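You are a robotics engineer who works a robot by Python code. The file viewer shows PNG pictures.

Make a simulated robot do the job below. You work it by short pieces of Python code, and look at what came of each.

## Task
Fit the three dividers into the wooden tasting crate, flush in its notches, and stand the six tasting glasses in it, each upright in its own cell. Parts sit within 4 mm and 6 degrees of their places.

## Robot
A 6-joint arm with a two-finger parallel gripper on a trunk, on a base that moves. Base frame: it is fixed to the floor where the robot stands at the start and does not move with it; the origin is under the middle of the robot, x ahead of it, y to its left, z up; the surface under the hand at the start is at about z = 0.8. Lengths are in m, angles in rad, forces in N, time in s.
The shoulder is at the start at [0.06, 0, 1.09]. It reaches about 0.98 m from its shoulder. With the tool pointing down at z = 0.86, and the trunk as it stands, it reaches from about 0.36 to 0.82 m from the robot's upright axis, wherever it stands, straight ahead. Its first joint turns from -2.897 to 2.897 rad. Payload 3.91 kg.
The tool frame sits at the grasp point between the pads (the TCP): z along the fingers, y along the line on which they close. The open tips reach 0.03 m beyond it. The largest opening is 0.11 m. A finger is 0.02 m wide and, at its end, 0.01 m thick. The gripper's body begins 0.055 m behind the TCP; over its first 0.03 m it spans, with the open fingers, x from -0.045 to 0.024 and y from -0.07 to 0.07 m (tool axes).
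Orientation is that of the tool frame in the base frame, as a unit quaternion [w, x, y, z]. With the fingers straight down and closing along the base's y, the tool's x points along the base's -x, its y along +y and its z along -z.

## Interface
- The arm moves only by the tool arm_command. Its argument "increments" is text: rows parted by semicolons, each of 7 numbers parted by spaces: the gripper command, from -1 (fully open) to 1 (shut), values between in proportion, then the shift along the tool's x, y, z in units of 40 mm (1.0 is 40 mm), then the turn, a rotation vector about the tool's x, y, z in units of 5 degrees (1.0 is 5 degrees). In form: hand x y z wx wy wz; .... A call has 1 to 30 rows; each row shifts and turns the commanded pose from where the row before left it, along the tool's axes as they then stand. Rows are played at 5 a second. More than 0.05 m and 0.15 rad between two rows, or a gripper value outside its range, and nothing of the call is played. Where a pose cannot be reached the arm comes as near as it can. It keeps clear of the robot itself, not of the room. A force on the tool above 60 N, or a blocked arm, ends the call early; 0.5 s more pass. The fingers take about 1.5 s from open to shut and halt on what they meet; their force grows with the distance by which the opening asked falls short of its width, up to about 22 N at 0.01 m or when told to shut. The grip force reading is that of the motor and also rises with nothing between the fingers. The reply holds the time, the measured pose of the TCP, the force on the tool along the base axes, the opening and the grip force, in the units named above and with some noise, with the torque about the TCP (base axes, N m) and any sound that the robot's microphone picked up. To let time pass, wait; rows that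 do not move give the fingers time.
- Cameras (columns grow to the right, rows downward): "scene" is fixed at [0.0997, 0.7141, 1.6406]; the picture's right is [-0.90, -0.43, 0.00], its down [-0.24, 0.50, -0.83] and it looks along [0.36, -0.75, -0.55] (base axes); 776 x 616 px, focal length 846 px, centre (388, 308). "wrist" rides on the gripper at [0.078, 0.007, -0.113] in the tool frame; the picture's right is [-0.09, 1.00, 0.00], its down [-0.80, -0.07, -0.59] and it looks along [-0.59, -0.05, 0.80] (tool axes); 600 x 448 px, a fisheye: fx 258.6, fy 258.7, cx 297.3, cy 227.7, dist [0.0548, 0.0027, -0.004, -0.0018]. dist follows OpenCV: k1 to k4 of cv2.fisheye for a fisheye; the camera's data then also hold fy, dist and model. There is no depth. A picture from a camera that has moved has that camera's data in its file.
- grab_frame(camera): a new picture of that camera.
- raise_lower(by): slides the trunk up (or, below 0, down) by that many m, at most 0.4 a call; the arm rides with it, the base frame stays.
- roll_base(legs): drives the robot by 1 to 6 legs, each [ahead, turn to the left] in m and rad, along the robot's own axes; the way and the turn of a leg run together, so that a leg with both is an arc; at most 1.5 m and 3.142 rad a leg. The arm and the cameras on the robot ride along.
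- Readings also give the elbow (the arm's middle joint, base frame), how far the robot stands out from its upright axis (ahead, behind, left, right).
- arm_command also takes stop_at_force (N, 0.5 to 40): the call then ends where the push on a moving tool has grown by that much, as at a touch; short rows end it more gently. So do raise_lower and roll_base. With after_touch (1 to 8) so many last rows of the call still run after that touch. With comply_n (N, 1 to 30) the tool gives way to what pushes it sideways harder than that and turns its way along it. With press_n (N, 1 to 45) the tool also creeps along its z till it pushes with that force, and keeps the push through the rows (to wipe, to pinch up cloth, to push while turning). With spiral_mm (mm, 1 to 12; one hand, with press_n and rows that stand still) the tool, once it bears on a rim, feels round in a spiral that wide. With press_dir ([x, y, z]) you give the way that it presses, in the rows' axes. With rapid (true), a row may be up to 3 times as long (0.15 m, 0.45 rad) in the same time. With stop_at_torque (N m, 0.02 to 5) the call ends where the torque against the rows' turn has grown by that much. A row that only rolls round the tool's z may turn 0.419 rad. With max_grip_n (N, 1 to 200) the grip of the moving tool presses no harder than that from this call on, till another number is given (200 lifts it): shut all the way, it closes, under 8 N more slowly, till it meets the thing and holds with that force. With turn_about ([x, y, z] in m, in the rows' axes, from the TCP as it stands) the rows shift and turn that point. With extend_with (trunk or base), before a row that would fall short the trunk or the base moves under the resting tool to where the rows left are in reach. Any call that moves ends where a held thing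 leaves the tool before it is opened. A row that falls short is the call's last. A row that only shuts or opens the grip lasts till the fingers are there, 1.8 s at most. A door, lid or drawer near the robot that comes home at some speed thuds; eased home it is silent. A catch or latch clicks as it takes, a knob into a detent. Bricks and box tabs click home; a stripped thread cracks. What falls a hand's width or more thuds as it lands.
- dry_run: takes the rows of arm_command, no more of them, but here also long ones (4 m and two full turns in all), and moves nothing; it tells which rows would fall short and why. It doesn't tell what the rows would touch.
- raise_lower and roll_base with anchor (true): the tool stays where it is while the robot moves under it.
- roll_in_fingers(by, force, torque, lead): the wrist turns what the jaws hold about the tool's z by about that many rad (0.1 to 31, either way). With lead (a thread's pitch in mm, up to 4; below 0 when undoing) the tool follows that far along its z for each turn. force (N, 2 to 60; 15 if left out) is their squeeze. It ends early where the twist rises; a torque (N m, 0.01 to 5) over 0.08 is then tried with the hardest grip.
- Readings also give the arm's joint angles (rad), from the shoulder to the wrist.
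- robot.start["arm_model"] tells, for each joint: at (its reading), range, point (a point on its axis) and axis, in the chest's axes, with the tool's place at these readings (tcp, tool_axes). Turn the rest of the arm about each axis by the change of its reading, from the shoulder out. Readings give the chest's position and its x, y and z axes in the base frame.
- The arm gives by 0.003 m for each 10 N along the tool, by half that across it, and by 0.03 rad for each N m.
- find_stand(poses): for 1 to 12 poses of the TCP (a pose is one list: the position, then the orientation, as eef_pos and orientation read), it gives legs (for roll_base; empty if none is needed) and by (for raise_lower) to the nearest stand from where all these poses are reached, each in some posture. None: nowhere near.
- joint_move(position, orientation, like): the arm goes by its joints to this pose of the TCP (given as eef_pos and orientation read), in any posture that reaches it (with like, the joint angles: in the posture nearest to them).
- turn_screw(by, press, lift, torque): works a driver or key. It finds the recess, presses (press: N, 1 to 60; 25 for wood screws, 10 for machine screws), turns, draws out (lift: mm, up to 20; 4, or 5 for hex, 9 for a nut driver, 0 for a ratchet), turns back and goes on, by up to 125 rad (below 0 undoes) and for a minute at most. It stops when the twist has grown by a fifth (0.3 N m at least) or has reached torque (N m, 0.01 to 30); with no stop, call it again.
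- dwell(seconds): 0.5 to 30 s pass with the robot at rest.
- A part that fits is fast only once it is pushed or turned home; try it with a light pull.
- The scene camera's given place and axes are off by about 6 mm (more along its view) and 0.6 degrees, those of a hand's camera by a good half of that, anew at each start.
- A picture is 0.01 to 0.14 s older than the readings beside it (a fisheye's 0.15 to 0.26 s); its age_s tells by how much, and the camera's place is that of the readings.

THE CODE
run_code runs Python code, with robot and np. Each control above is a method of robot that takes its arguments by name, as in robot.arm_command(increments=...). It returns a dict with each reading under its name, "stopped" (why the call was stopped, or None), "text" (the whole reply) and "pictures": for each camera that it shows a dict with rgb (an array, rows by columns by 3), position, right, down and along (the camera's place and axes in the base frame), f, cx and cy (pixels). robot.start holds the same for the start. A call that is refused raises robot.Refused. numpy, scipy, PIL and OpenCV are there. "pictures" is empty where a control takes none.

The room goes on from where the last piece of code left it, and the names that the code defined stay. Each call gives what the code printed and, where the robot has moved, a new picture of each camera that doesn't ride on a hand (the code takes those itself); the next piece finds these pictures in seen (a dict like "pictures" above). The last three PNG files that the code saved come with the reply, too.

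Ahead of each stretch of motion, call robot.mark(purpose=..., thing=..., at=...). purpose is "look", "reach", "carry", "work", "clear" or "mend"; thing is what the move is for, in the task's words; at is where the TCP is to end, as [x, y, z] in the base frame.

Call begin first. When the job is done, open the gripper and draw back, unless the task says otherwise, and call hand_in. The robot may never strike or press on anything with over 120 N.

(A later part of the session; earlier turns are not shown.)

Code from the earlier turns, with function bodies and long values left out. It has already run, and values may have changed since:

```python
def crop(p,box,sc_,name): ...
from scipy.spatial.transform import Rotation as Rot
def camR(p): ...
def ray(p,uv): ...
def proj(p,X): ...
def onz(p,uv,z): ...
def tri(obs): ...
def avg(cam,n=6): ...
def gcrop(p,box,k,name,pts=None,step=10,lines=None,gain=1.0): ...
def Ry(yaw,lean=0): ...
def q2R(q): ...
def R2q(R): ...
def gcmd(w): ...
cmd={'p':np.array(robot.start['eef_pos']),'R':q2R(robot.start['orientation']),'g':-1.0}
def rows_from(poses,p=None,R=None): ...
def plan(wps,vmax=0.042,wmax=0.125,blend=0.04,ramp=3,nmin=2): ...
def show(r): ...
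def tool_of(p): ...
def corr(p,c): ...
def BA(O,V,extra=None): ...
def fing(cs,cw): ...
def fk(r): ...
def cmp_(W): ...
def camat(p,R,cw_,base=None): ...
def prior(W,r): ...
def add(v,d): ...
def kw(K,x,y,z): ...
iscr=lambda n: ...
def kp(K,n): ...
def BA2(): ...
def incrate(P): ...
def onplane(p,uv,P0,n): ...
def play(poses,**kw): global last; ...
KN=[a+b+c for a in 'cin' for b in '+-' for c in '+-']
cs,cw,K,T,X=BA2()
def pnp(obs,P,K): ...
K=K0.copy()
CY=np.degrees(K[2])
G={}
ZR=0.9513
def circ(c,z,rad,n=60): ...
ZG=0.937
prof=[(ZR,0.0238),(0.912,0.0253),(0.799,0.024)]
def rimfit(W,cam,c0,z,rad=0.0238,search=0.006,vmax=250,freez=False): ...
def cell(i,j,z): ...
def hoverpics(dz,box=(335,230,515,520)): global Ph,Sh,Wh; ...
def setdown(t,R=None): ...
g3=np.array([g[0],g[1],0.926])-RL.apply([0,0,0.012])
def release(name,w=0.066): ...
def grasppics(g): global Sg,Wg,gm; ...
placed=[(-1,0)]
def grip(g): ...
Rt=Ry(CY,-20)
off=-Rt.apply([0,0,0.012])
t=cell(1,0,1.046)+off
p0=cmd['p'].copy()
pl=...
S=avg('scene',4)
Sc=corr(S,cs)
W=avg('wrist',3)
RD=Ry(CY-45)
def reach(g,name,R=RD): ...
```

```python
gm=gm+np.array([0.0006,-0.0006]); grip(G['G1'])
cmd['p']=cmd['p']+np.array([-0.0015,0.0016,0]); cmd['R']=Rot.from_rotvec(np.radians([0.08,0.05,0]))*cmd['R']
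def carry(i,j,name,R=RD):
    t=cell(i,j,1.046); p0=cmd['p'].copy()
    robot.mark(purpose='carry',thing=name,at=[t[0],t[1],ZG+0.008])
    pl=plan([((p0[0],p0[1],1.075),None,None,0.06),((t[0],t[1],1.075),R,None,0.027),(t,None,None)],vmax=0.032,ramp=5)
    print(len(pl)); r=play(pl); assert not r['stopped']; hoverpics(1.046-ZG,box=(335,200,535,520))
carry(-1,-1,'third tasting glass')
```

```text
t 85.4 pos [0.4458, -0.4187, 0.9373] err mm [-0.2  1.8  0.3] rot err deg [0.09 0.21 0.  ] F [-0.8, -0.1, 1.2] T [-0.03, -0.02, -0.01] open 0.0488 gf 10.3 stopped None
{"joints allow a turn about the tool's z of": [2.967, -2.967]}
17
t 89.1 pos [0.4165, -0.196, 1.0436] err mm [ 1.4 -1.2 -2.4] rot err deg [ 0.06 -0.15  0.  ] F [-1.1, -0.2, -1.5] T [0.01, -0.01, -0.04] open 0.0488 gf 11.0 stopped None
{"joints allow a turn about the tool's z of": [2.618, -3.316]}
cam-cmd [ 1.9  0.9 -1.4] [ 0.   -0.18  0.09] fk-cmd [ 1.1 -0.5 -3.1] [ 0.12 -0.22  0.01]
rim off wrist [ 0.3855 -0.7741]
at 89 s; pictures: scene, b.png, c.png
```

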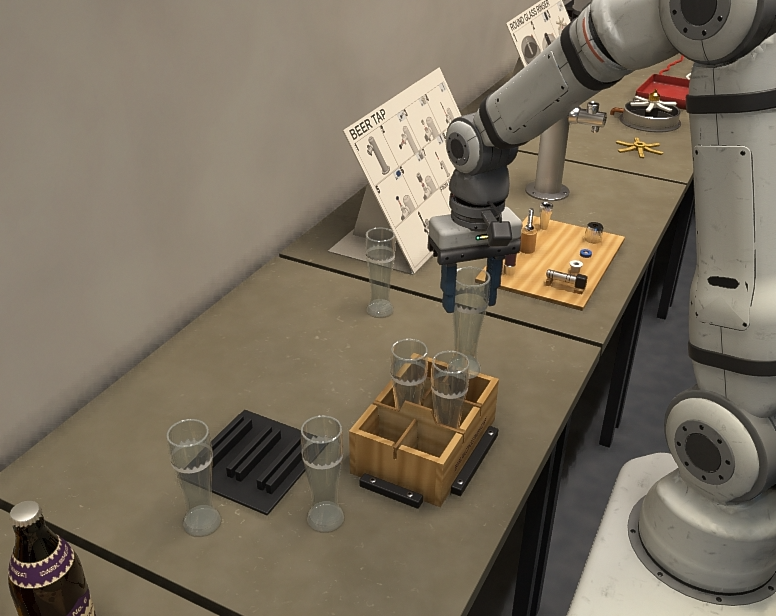

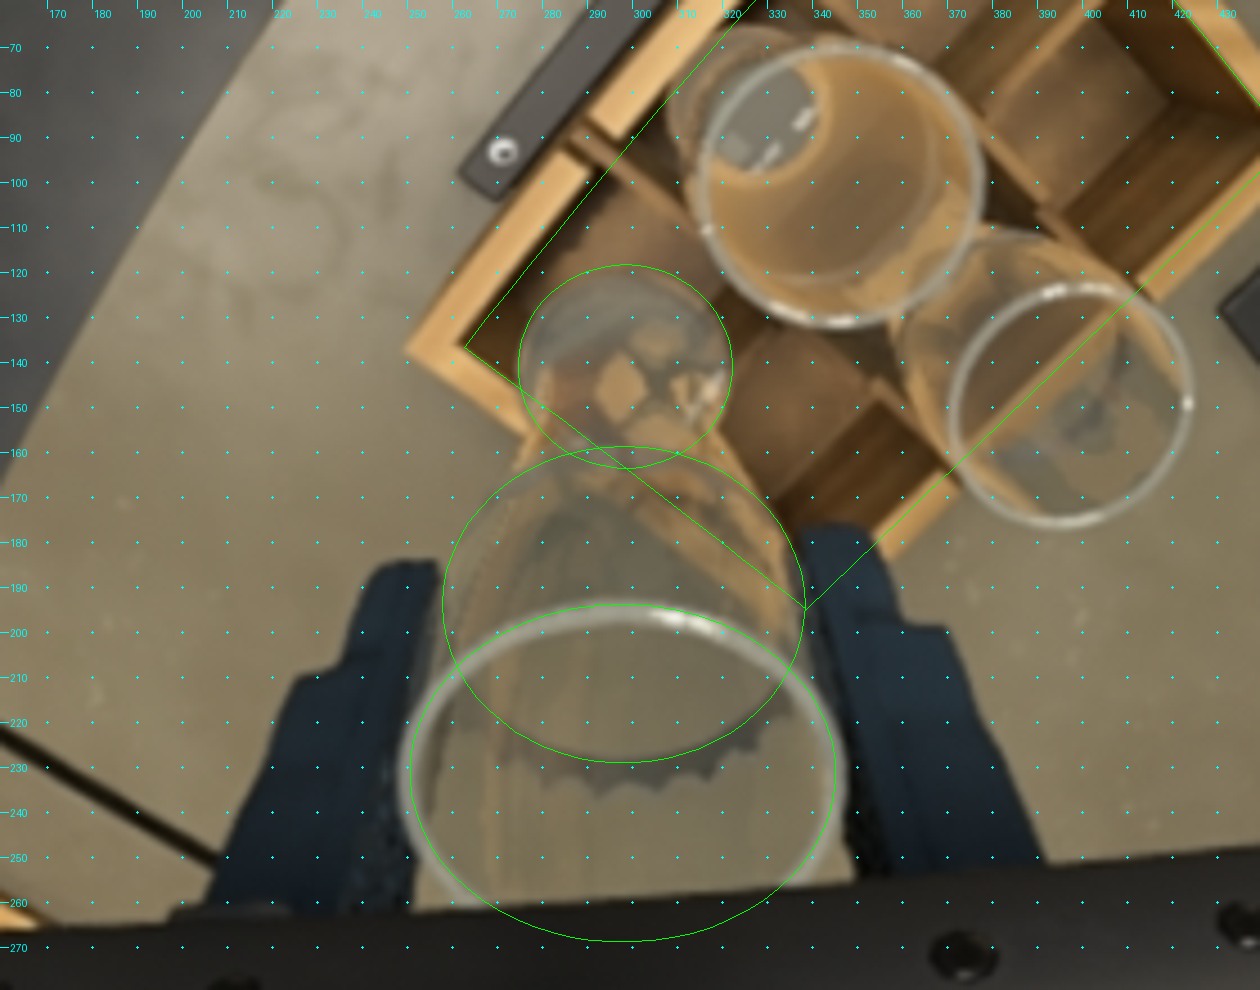

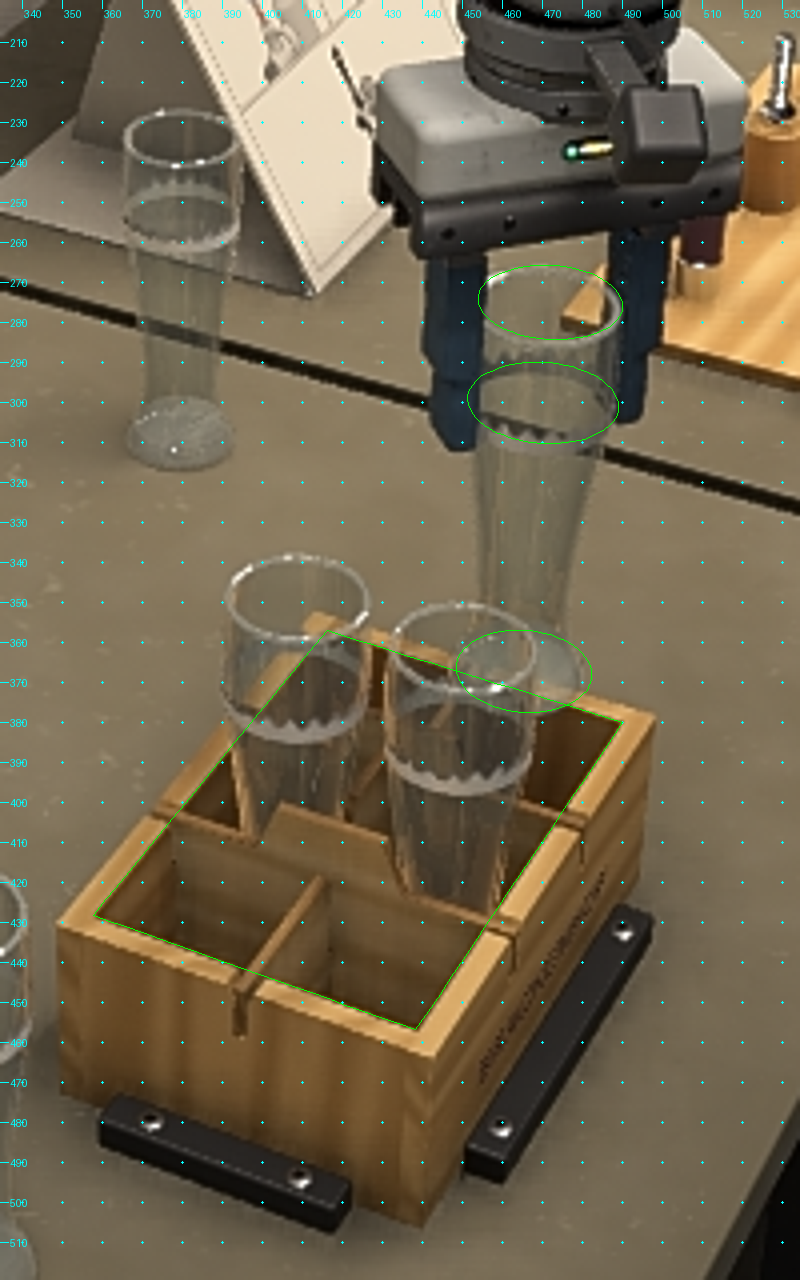

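```python
Tq=pnp({'c--':(249.3,137),'i--':(261.3,136.2)},Ph,K); print(Tq[0]-cmd['p'])
c=camat(*Tq,cw)
for i,j in placed: f=rimfit(Wh,c,cell(i,j,0),ZR+0.0083,freez=True); print((i,j),(f[0]-cell(i,j,0)[:2])*1e3,f[1:],(rimfit(Wh,c,cell(i,j,0),ZR+0.0083)[0]-cell(i,j,0)[:2])*1e3)
cmd['p']=cmd['p']+np.array([0.001,-0.0004,-0.0015]); cmd['R']=Rot.from_rotvec(np.radians([0.05,-0.1,0]))*cmd['R']
r=setdown(cell(-1,-1,ZG+0.0083),RD)
S=avg('scene',4); Sc=corr(S,cs); W=avg('wrist',3)
gcrop(S,(335,280,515,520),4.5,'c.png',lines=[proj(Sc,circ(cell(-1,-1,0),z+0.0083,rad)) for z,rad in prof[:1]])
gcrop(W,(160,20,520,280),3,'b.png')
```

```text
pnp [-0.     -0.0002  0.     -0.0003  0.0001  0.0003] rms 0.25758252426352124
[ 0.0016 -0.0003 -0.0019]
(-1, 0) [-1.1504 -0.6483] (np.float64(0.9561995538466698), np.float64(39.169414633295204)) [-2.0064 -0.5969]
(1, 0) [-1.5166  0.3323] (np.float64(0.9565466712683243), np.float64(30.769255846241823)) [-3.0267  0.4194]
t 94.2 pos [0.4143, -0.1976, 0.9466] err mm [-0.8 -2.8  4.3] rot err deg [ 0.06 -0.15  0.  ] F [0.1, -0.5, -2.1] T [-0.05, -0.01, 0.0] open 0.0488 gf 10.9 stopped stopped in row 22: the force on the tool changed by as much as was asked; the commanded pose now lies on the row's line, as far along as the tool got
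{"joints allow a turn about the tool's z of": [2.618, -3.316], 'stopped in row 22': "the force on the tool changed by as much as was asked; the commanded pose now lies on the row's line, as far along as the tool got"}
expected z 0.9453
at 94 s; pictures: scene, c.png, b.png
```

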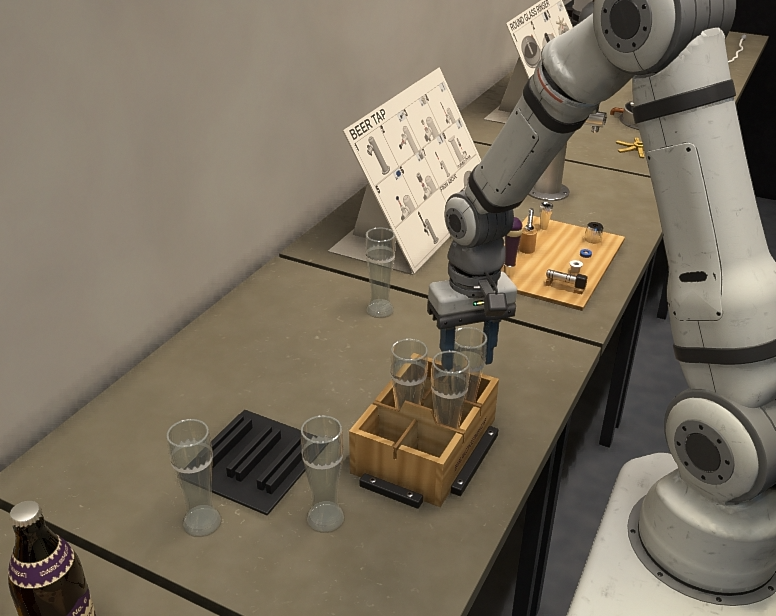

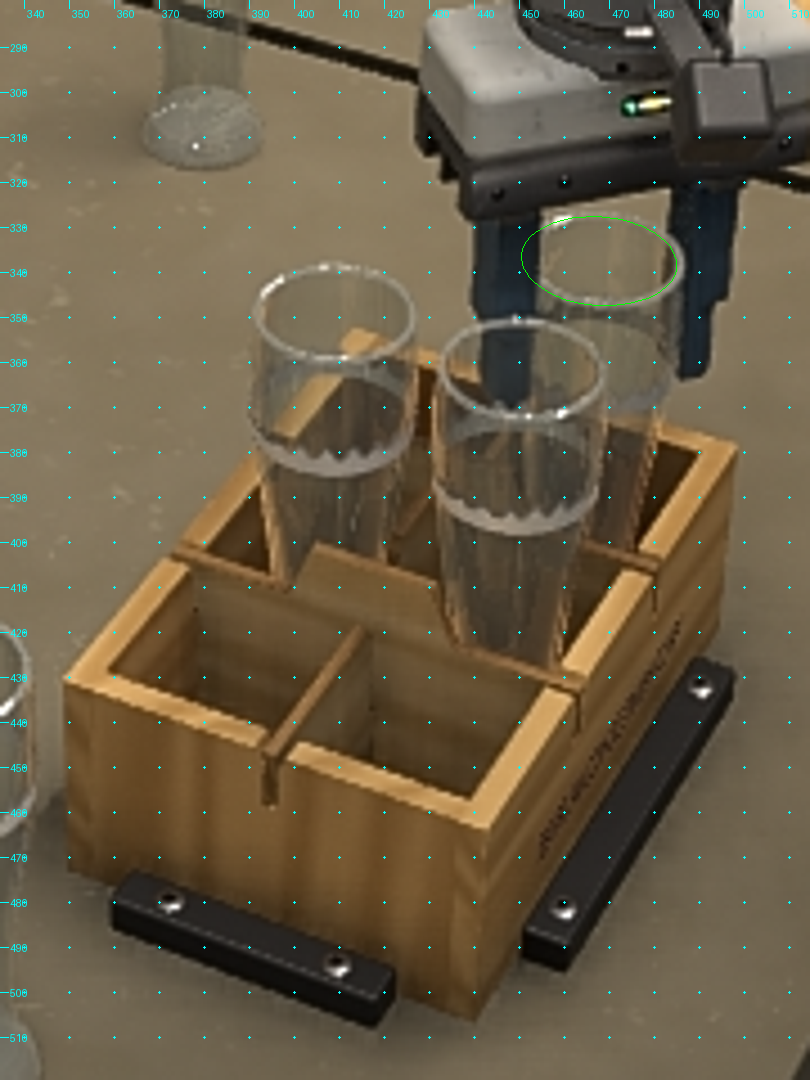

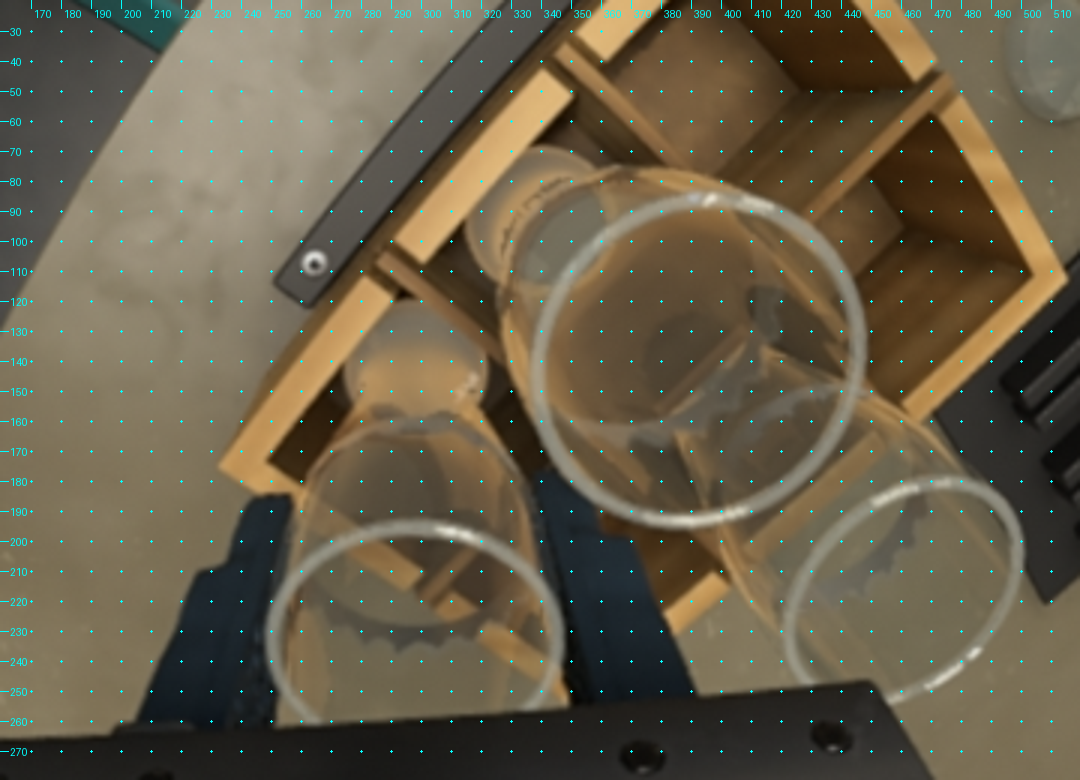

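```python
cmp_(W); print(fk(last)[0]-cell(-1,-1,0.9453))
Tq=pnp({'c--':(232.3,175),'i--':(247.7,173.5),'c++':(515.5,113.5),'i++':(503.5,111)},prior(W,last),K); print((Tq[0]-cell(-1,-1,0.9453))*1e3)
c=camat(*Tq,cw)
for i,j in placed+[(-1,-1)]:
    f=rimfit(W,c,cell(i,j,0),ZR+0.0083,freez=True); print((i,j),(f[0]-cell(i,j,0)[:2])*1e3,f[1:],(rimfit(W,c,cell(i,j,0),ZR+0.0083)[0]-cell(i,j,0)[:2])*1e3,'scene',(rimfit(S,Sc,cell(i,j,0),ZR+0.0083)[0]-cell(i,j,0)[:2])*1e3)
gcrop(W,(220,20,400,200),6,'b.png',lines=[proj(c,circ(cell(i,j,0),0.808,0.024)) for i,j in[(-1,-1),(-1,0)]],pts=proj(c,[kp(K,n) for n in KN]))
```

```text
cam-cmd [-0.6 -1.6 -0.1] [ 0.12 -0.18  0.14] fk-cmd [-1.4 -2.  -0.9] [ 0.16 -0.25 -0.12]
[-0.0014 -0.002  -0.0006]
pnp [ 0.0001  0.001  -0.0016  0.0001  0.0003 -0.0033] rms 0.4220543739485444
[-0.6754 -1.2509 -0.8672]
(-1, 0) [-0.6502  0.1525] (np.float64(0.9594893204948821), np.float64(69.60327219855081)) [-0.7112  0.1666] scene [-1.4398  0.0543]
(1, 0) [-1.2537  0.9722] (np.float64(0.9600376805951105), np.float64(40.22739857110499)) [-0.8162  0.9404] scene [-2.0894  0.5094]
(-1, -1) [-0.5892 -1.6717] (np.float64(0.9596184972944622), np.float64(63.23335887575082)) [-0.58   -1.6752] scene [-0.9729 -1.6584]
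at 94 s; pictures: b.png
```

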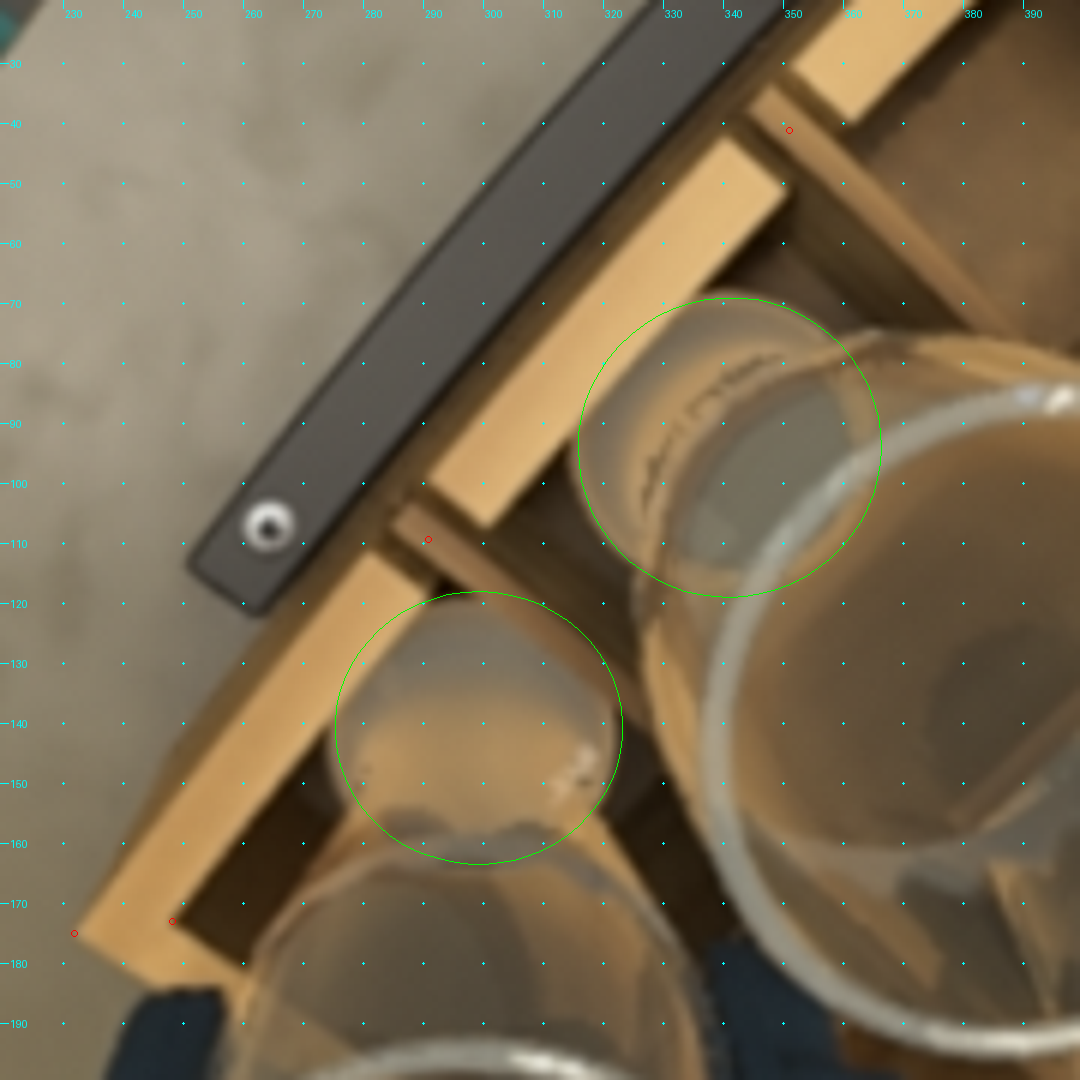

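```python
cmd['p']=cmd['p']+np.array([-0.0005,-0.0008,0])
release('third tasting glass',0.063); placed.append((-1,-1))
reach(G['G2'],'fourth tasting glass')
```

```text
t 94.7 pos [0.4145, -0.1976, 0.9464] err mm [-0.1 -2.   0.7] rot err deg [ 0.06 -0.15  0.  ] F [-0.1, -0.1, -0.4] T [0.0, -0.01, -0.04] open 0.0633 gf 0.1 stopped None
{'mean force': [-0.3, -0.14, -0.43], "joints allow a turn about the tool's z of": [2.618, -3.316]}
19
t 99.0 pos [0.6657, -0.4243, 0.9364] err mm [ 1.  -0.9 -0.6] rot err deg [-0.2  -0.17  0.  ] F [-0.4, -1.2, 0.4] T [-0.03, -0.01, 0.0] open 0.0824 gf 0.0 stopped None
{"joints allow a turn about the tool's z of": [2.793, -3.142]}
cam-cmd [ 0.8 -0.2 -1.3] [-0.13 -0.18  0.16] fk-cmd [ 0.2  0.1 -2.1] [-0.12 -0.16  0.09]
rim vs expected mm [ 0.0884 -0.9221] 48.33376232997023 (array([ 0.6642, -0.4236]), np.float64(0.9536689080719547), np.float64(49.9725119417465))
(-1, 0) [-1.4314 -0.0156]
(1, 0) [-2.0939  0.6407]
(-1, -1) [ 0.1671 -2.016 ]
at 99 s; pictures: scene, a.png, c.png
```

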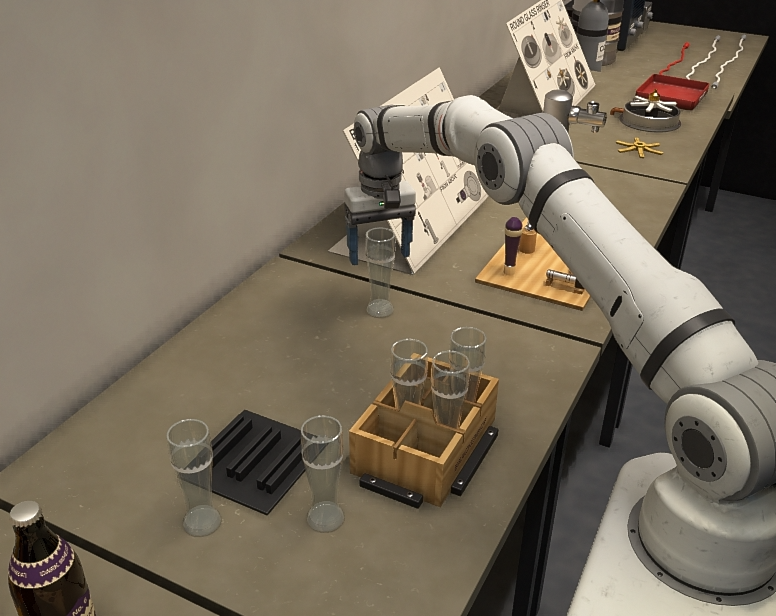

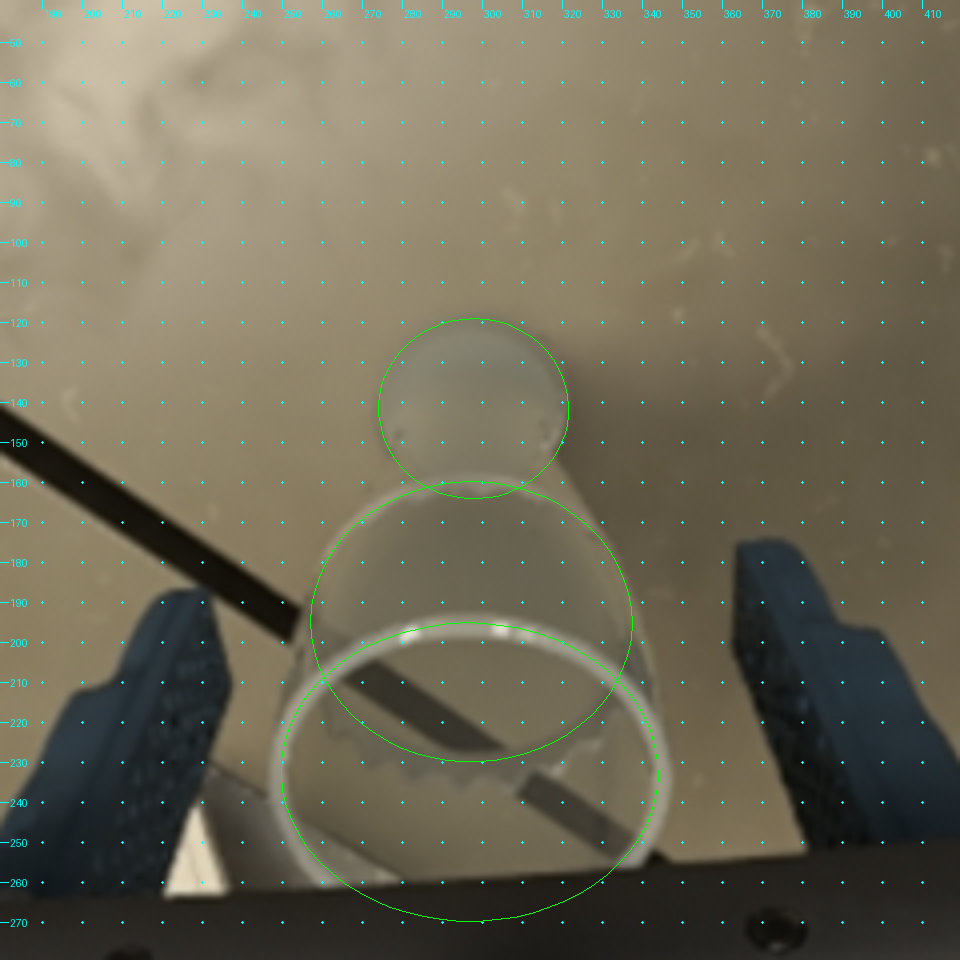

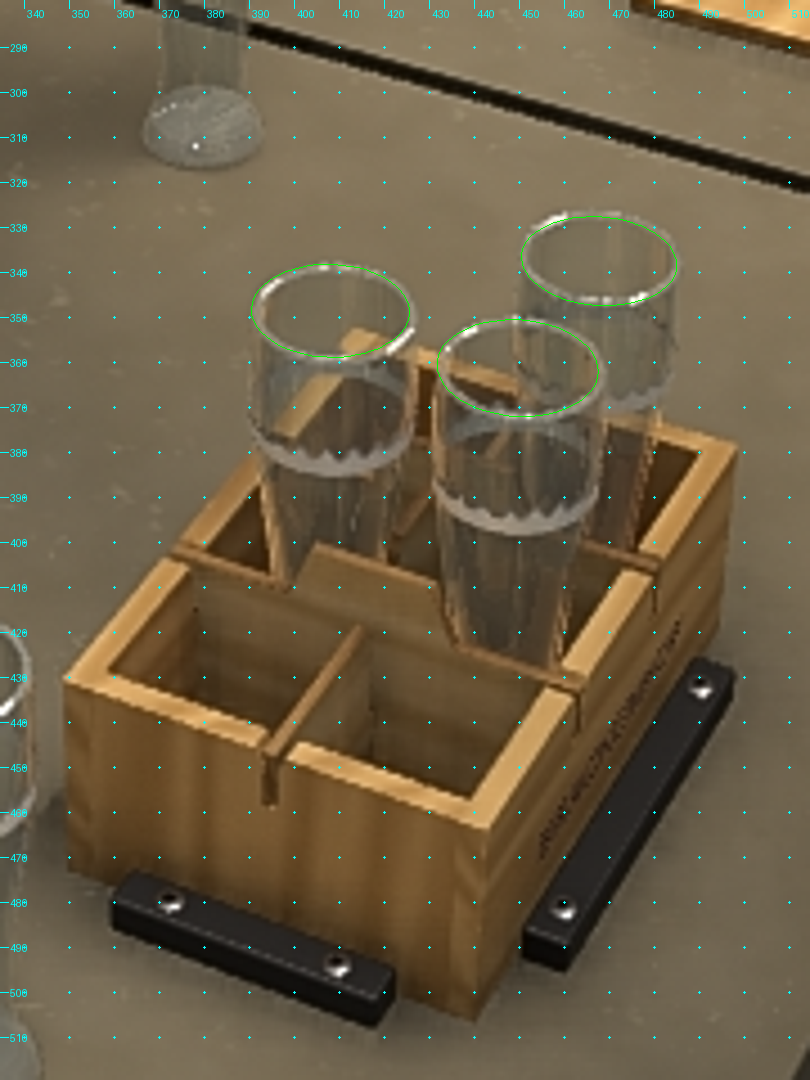

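```python
gm=G['G2']+np.array([-0.0002,-0.0004])
t=cell(1,-1,1.046)
def pth():
    p0=cmd['p'].copy(); m=0.45*p0+0.55*t
    return plan([((p0[0],p0[1],0.985),None,None,0.035),((m[0],m[1],1.075),None,None,0.05),((t[0],t[1],1.075),RD,None,0.027),(t,None,None)],vmax=0.032,ramp=5)
tx=robot.dry_run(increments=rows_from(pth()))['text']; print(tx); assert 'every row' in tx
grip(G['G2'])
cmd['p']=cmd['p']+np.array([0.0,-0.0003,-0.0008])
robot.mark(purpose='carry',thing='fourth tasting glass',at=[t[0],t[1],ZG+0.008])
r=play(pth()); hoverpics(1.046-ZG+0.0012,box=(335,200,535,520))
```

```text
every row is in reach
t 100.9 pos [0.6653, -0.4266, 0.9359] err mm [ 0.8 -2.8 -1.1] rot err deg [-0.2  -0.17  0.  ] F [-0.2, 0.2, 0.6] T [0.01, 0.03, -0.01] open 0.0515 gf 11.0 stopped None
{"joints allow a turn about the tool's z of": [2.793, -3.142]}
t 104.6 pos [0.4775, -0.1973, 1.0458] err mm [ 0.8 -1.1 -0.2] rot err deg [-0.2  -0.17  0.11] F [-0.4, -0.5, -1.3] T [0.0, -0.03, -0.03] open 0.0515 gf 11.0 stopped None
{"joints allow a turn about the tool's z of": [2.618, -3.316]}
cam-cmd [ 1.2 -0.9 -0.6] [-0.13 -0.17  0.18] fk-cmd [ 0.8 -1.1 -1.1] [-0.08 -0.17 -0.08]
rim off wrist [-0.3178  0.0158]
at 105 s; pictures: scene, b.png, c.png
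```

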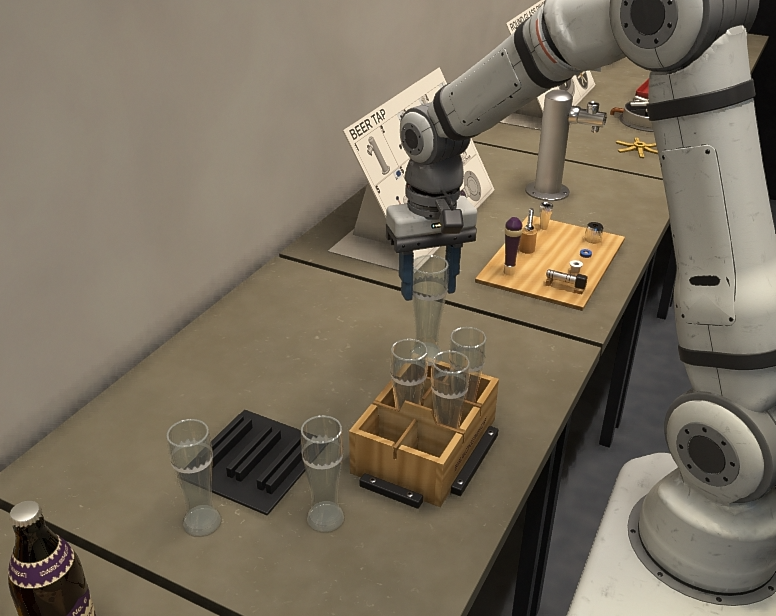

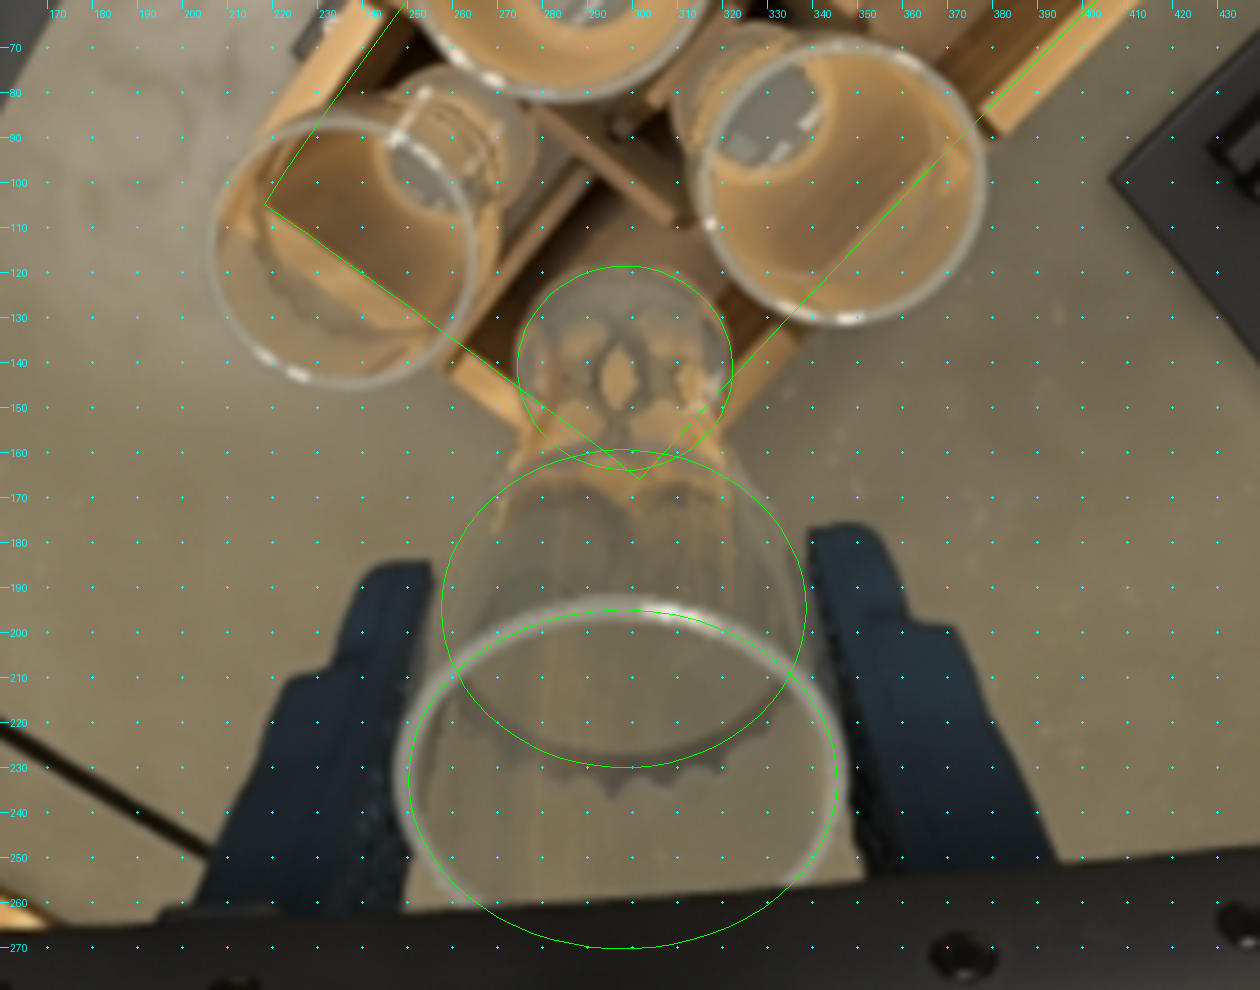

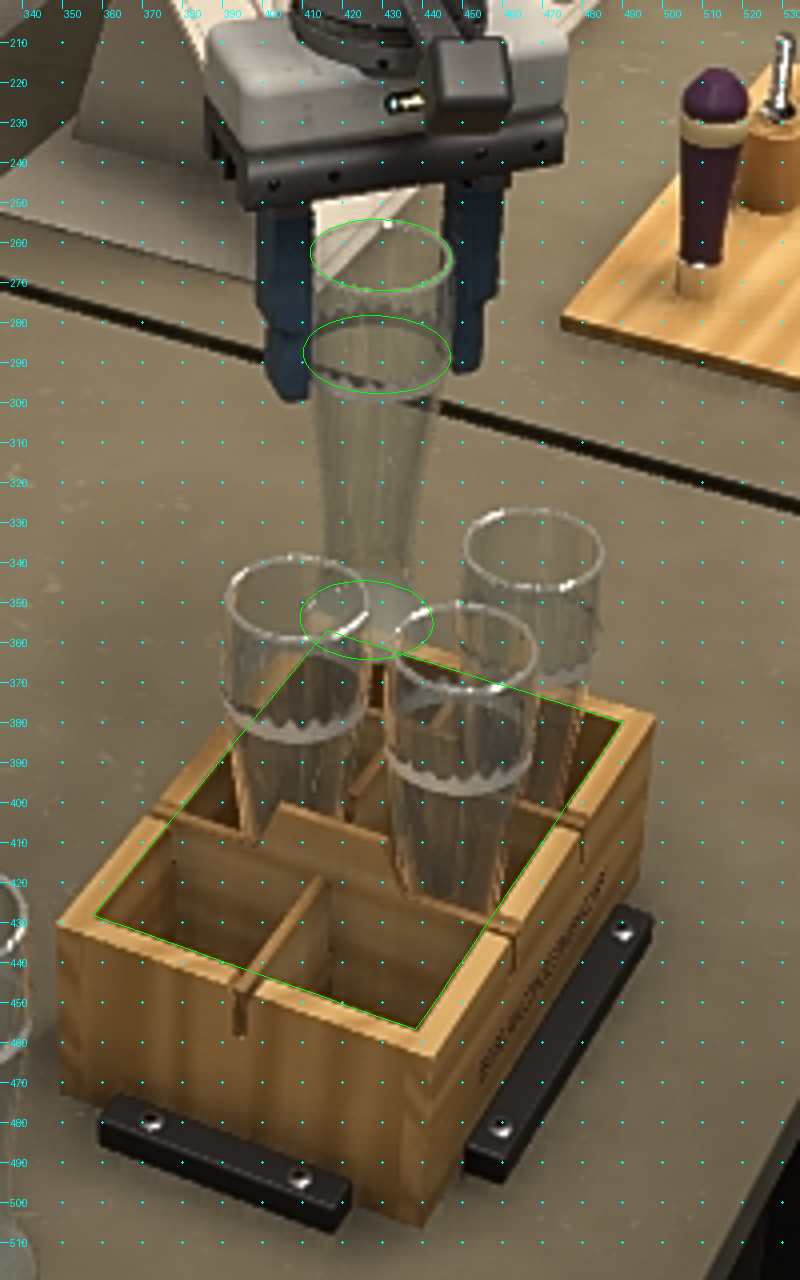

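```python
def downpics(i,j):
    global S,W
    S=avg('scene',4); Sc=corr(S,cs); W=avg('wrist',3); cmp_(W)
    gcrop(S,(335,280,515,520),4.5,'c.png',lines=[proj(Sc,circ(cell(i,j,0),ZR+0.0083,0.0238))])
    c=camat(*prior(W,last),cw)
    gcrop(W,(100,0,520,280),2.6,'b.png',pts=proj(c,[kp(K,n) for n in KN]))
    for a,b in placed+[(i,j)]:
        print((a,b),'scene',(rimfit(S,Sc,cell(a,b,0),ZR+0.0083)[0]-cell(a,b,0)[:2])*1e3)
cmd['p']=cmd['p']+np.array([0.0002,-0.0016,0])
r=setdown(cell(1,-1,ZG+0.0075),RD); downpics(1,-1)
```

```text
t 109.7 pos [0.4778, -0.1946, 0.9449] err mm [1.1 1.6 3.4] rot err deg [-0.2  -0.17  0.11] F [0.0, -1.3, -2.1] T [0.0, 0.04, -0.01] open 0.0515 gf 10.8 stopped stopped in row 22: the force on the tool changed by as much as was asked; the commanded pose now lies on the row's line, as far along as the tool got
{"joints allow a turn about the tool's z of": [2.618, -3.316], 'stopped in row 22': "the force on the tool changed by as much as was asked; the commanded pose now lies on the row's line, as far along as the tool got"}
expected z 0.9445
cam-cmd [1.7 2.9 0. ] [-0.15 -0.16  0.12] fk-cmd [ 0.7  2.3 -0.4] [-0.17 -0.2   0.01]
(-1, 0) scene [-1.5551  0.0461]
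(1, 0) scene [-2.0246  0.7485]
(-1, -1) scene [ 0.0869 -1.8676]
(1, -1) scene [-0.0907  3.6026]
at 110 s; pictures: scene, c.png, b.png
```

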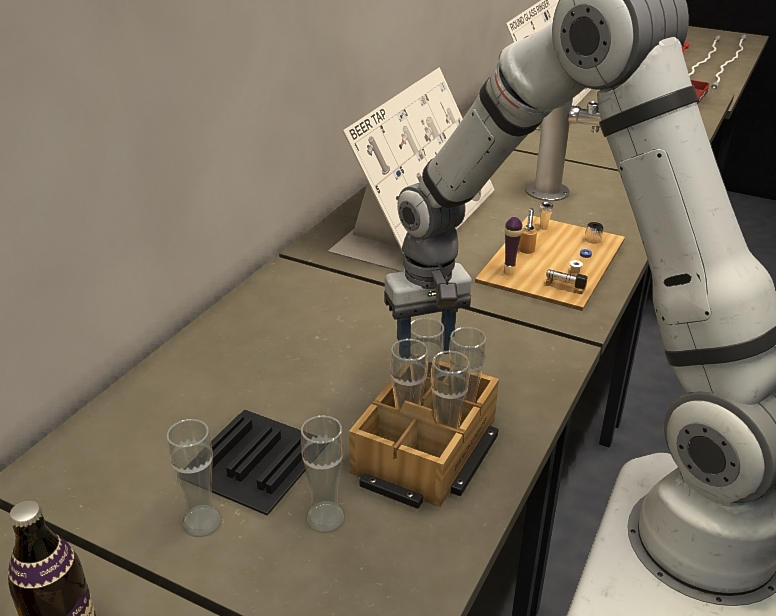

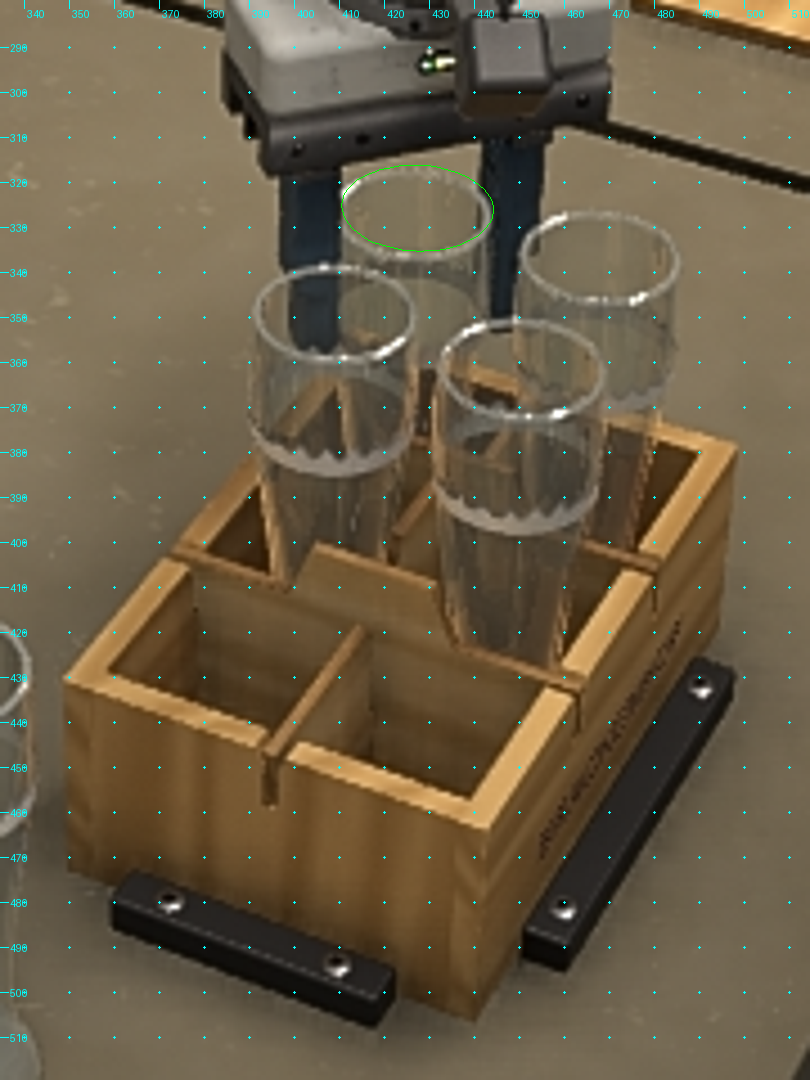

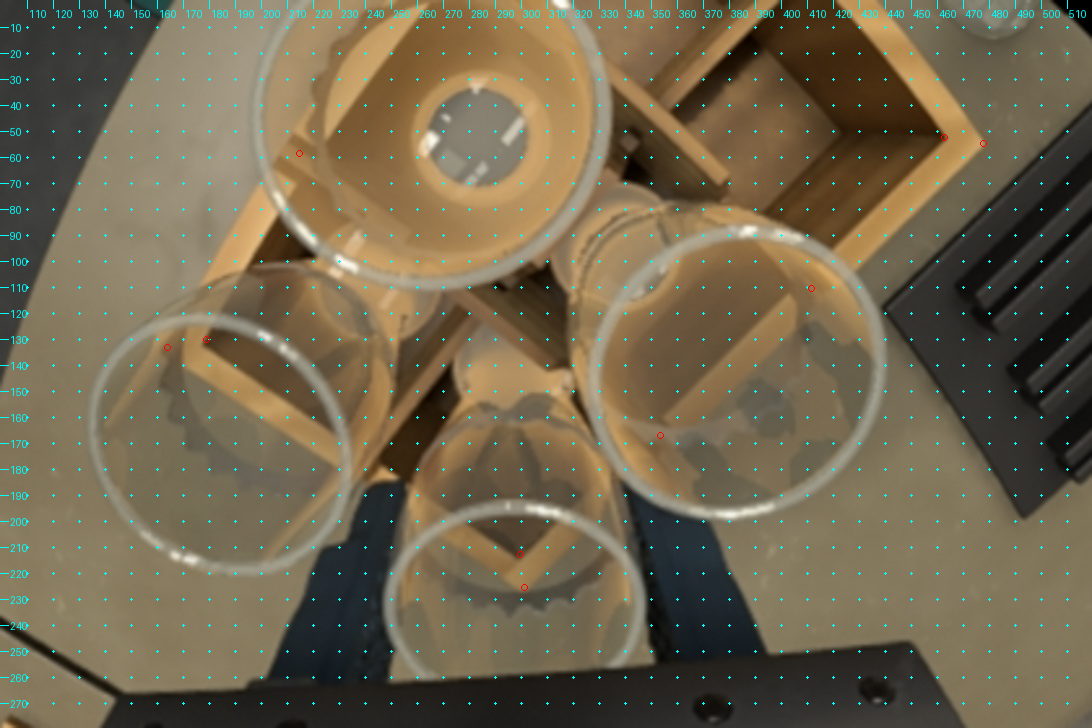

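```python
def wristcheck(cells):
    c=camat(*prior(W,last),cw)
    for i,j in cells: print((i,j),'wrist',(rimfit(W,c,cell(i,j,0),ZR+0.0083)[0]-cell(i,j,0)[:2])*1e3)
wristcheck([(1,0),(-1,-1),(1,-1)])
```

```text
(1, 0) wrist [-0.7526 -0.1399]
(-1, -1) wrist [ 0.2517 -4.0771]
(1, -1) wrist [1.2136 2.0811]
at 110 s; pictures: none, as the robot has not moved
```

```python
Wd4=W; Pd4=prior(W,last)
cmd['p']=cmd['p']+np.array([0.0009,0.0028,0])
t=cell(1,-1,cmd['p'][2]); p0=cmd['p'].copy()
robot.mark(purpose='carry',thing='fourth tasting glass',at=list(t))
r=play([(p0*0.5+t*0.5+[0,0,0.0012],cmd['R'],1.0),(t+[0,0,0.0012],cmd['R'],1.0),(t+[0,0,-0.001],cmd['R'],1.0),(t+[0,0,-0.003],cmd['R'],1.0)],stop_at_force=3.5)
downpics(1,-1); wristcheck([(1,0),(-1,-1),(1,-1)])
```

```text
t 111.0 pos [0.476, -0.1972, 0.9464] err mm [-0.7 -1.   4.9] rot err deg [-0.2  -0.17  0.11] F [0.3, 0.6, -0.6] T [0.0, -0.03, 0.01] open 0.0515 gf 10.7 stopped stopped in row 4: the force on the tool changed by as much as was asked; the commanded pose now lies on the row's line, as far along as the tool got
{"joints allow a turn about the tool's z of": [2.618, -3.316], 'stopped in row 4': "the force on the tool changed by as much as was asked; the commanded pose now lies on the row's line, as far along as the tool got"}
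cam-cmd [ 1.7  1.3 -1.3] [-0.18 -0.27  0.2 ] fk-cmd [-0.1 -0.9 -1. ] [-0.19 -0.25  0.01]
(-1, 0) scene [-1.5475  0.0174]
(1, 0) scene [-2.0528  0.7647]
(-1, -1) scene [ 0.082  -1.8553]
(1, -1) scene [-0.6861  0.3427]
(1, 0) wrist [-0.5721  0.5702]
(-1, -1) wrist [ 0.3658 -3.5374]
(1, -1) wrist [ 0.4544 -0.2362]
at 111 s; pictures: scene, c.png, b.png
```

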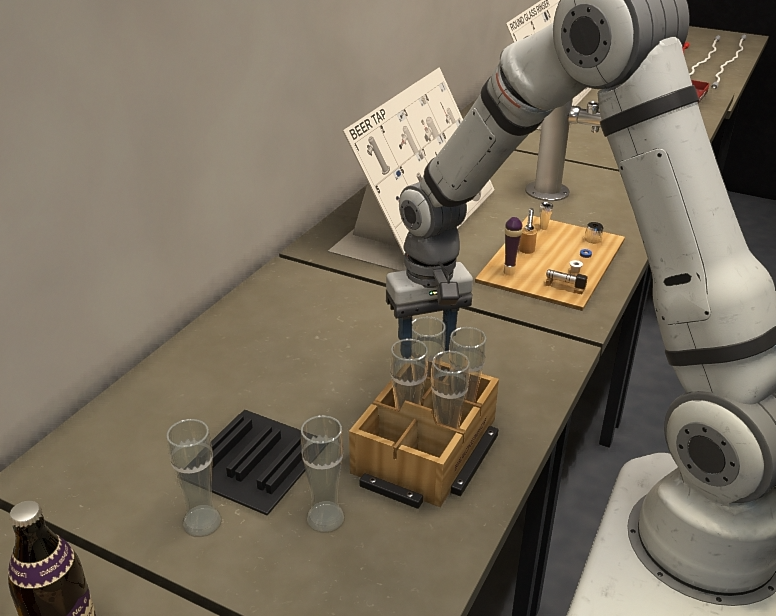

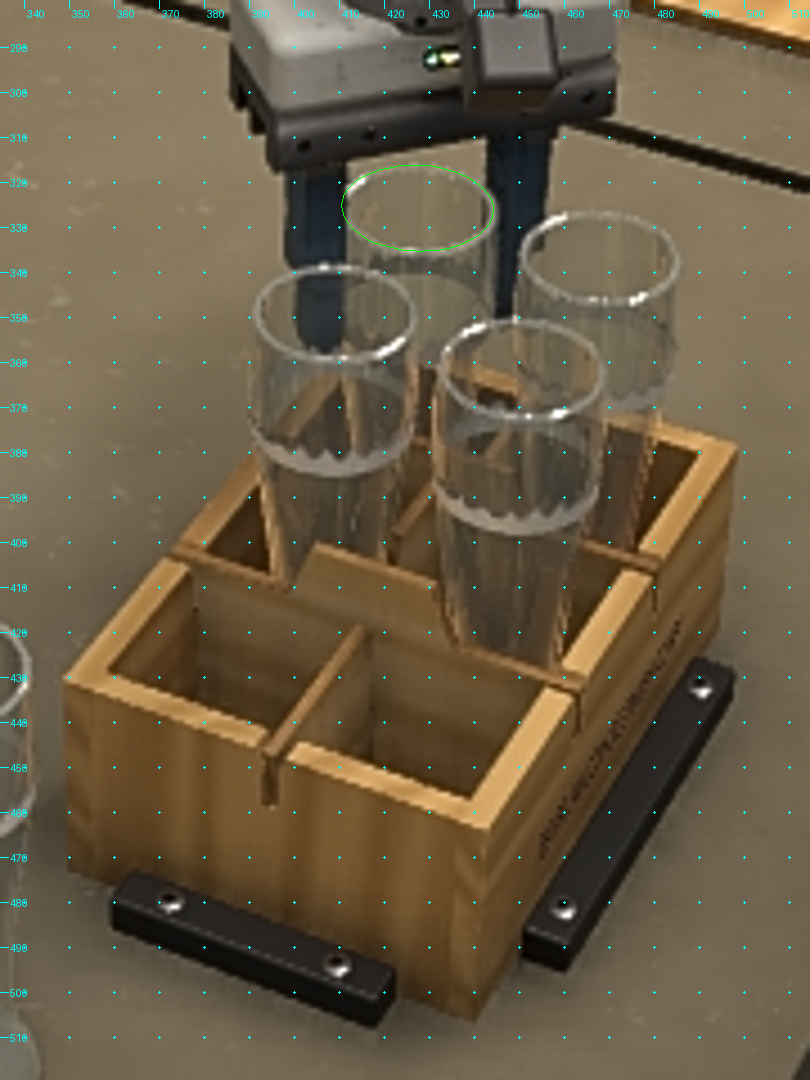

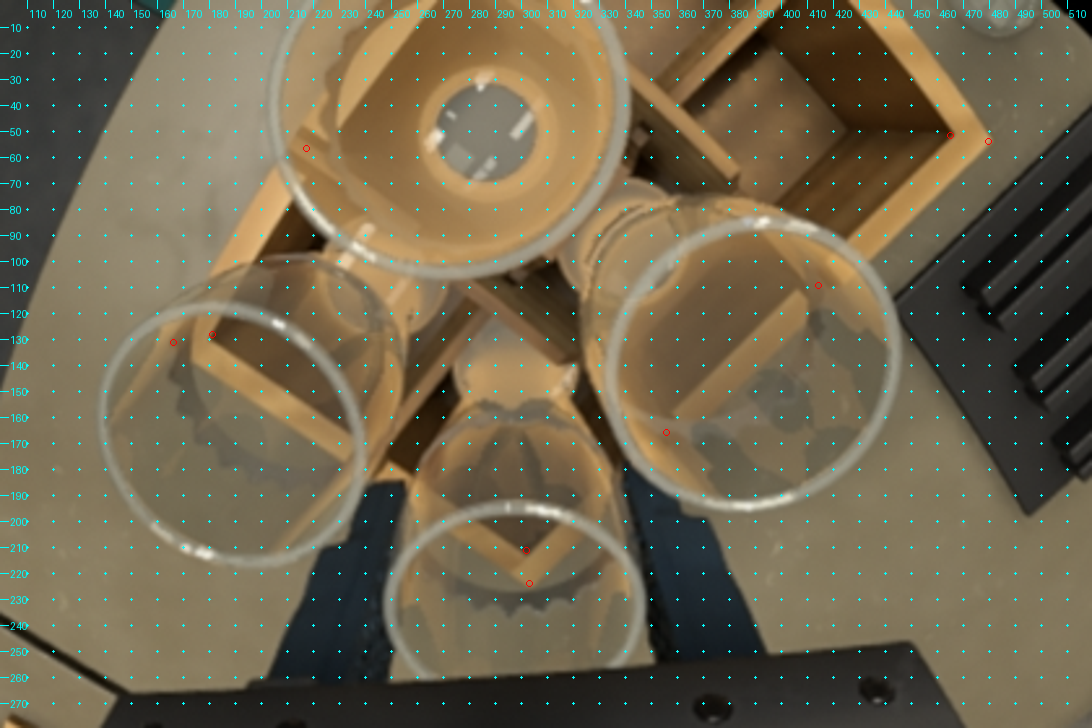

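```python
c=camat(*prior(W,last),cw)
for i,j in [(1,0),(-1,-1),(1,-1)]:
    f=rimfit(W,c,cell(i,j,0),ZR+0.0083,freez=True); print((i,j),(f[0]-cell(i,j,0)[:2])*1e3,f[1:])
cmd['R']=Rot.from_rotvec(np.radians([-0.12,-0.15,0.05]))*cmd['R']; cmd['p']=cmd['p']+[0,0,-0.0005]
release('fourth tasting glass',0.063); placed.append((1,-1))
reach(G['G5'],'fifth tasting glass')
```

```text
(1, 0) [-1.4331  0.6008] (np.float64(0.9614278720159747), np.float64(60.25123256288064))
(-1, -1) [ 0.4779 -2.5972] (np.float64(0.9613763395402962), np.float64(46.426852467624244))
(1, -1) [-0.1569  0.5943] (np.float64(0.9615680101293135), np.float64(61.87355462564767))
t 111.8 pos [0.476, -0.1977, 0.944] err mm [-0.7 -1.5 -0.9] rot err deg [-0.08 -0.02  0.06] F [-0.1, 0.6, -0.1] T [-0.02, -0.05, 0.01] open 0.0634 gf 0.0 stopped None
{'mean force': [0.22, -0.12, -0.55], "joints allow a turn about the tool's z of": [2.618, -3.316]}
17
t 115.7 pos [0.5063, 0.0512, 0.9389] err mm [-0.6 -1.2  1.9] rot err deg [-0.11  0.05  0.11] F [-0.1, -0.2, 0.8] T [-0.05, 0.0, 0.04] open 0.0813 gf 0.0 stopped None
{"joints allow a turn about the tool's z of": [2.094, -3.84]}
cam-cmd [-0.1 -0.2  1.4] [-0.24  0.34  0.1 ] fk-cmd [-0.7  0.3  0.6] [-0.12  0.19 -0.11]
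rim vs expected mm [ 1.3257 -1.2347] 65.91458682736317 (array([0.5081, 0.0512]), np.float64(0.9521607595410148), np.float64(65.92704712414799))
(-1, 0) [-1.4889 -0.0261]
(1, 0) [-2.0672  0.5898]
(-1, -1) [ 0.2083 -2.0914]
(1, -1) [-1.2511  0.821 ]
at 116 s; pictures: scene, a.png, c.png
```

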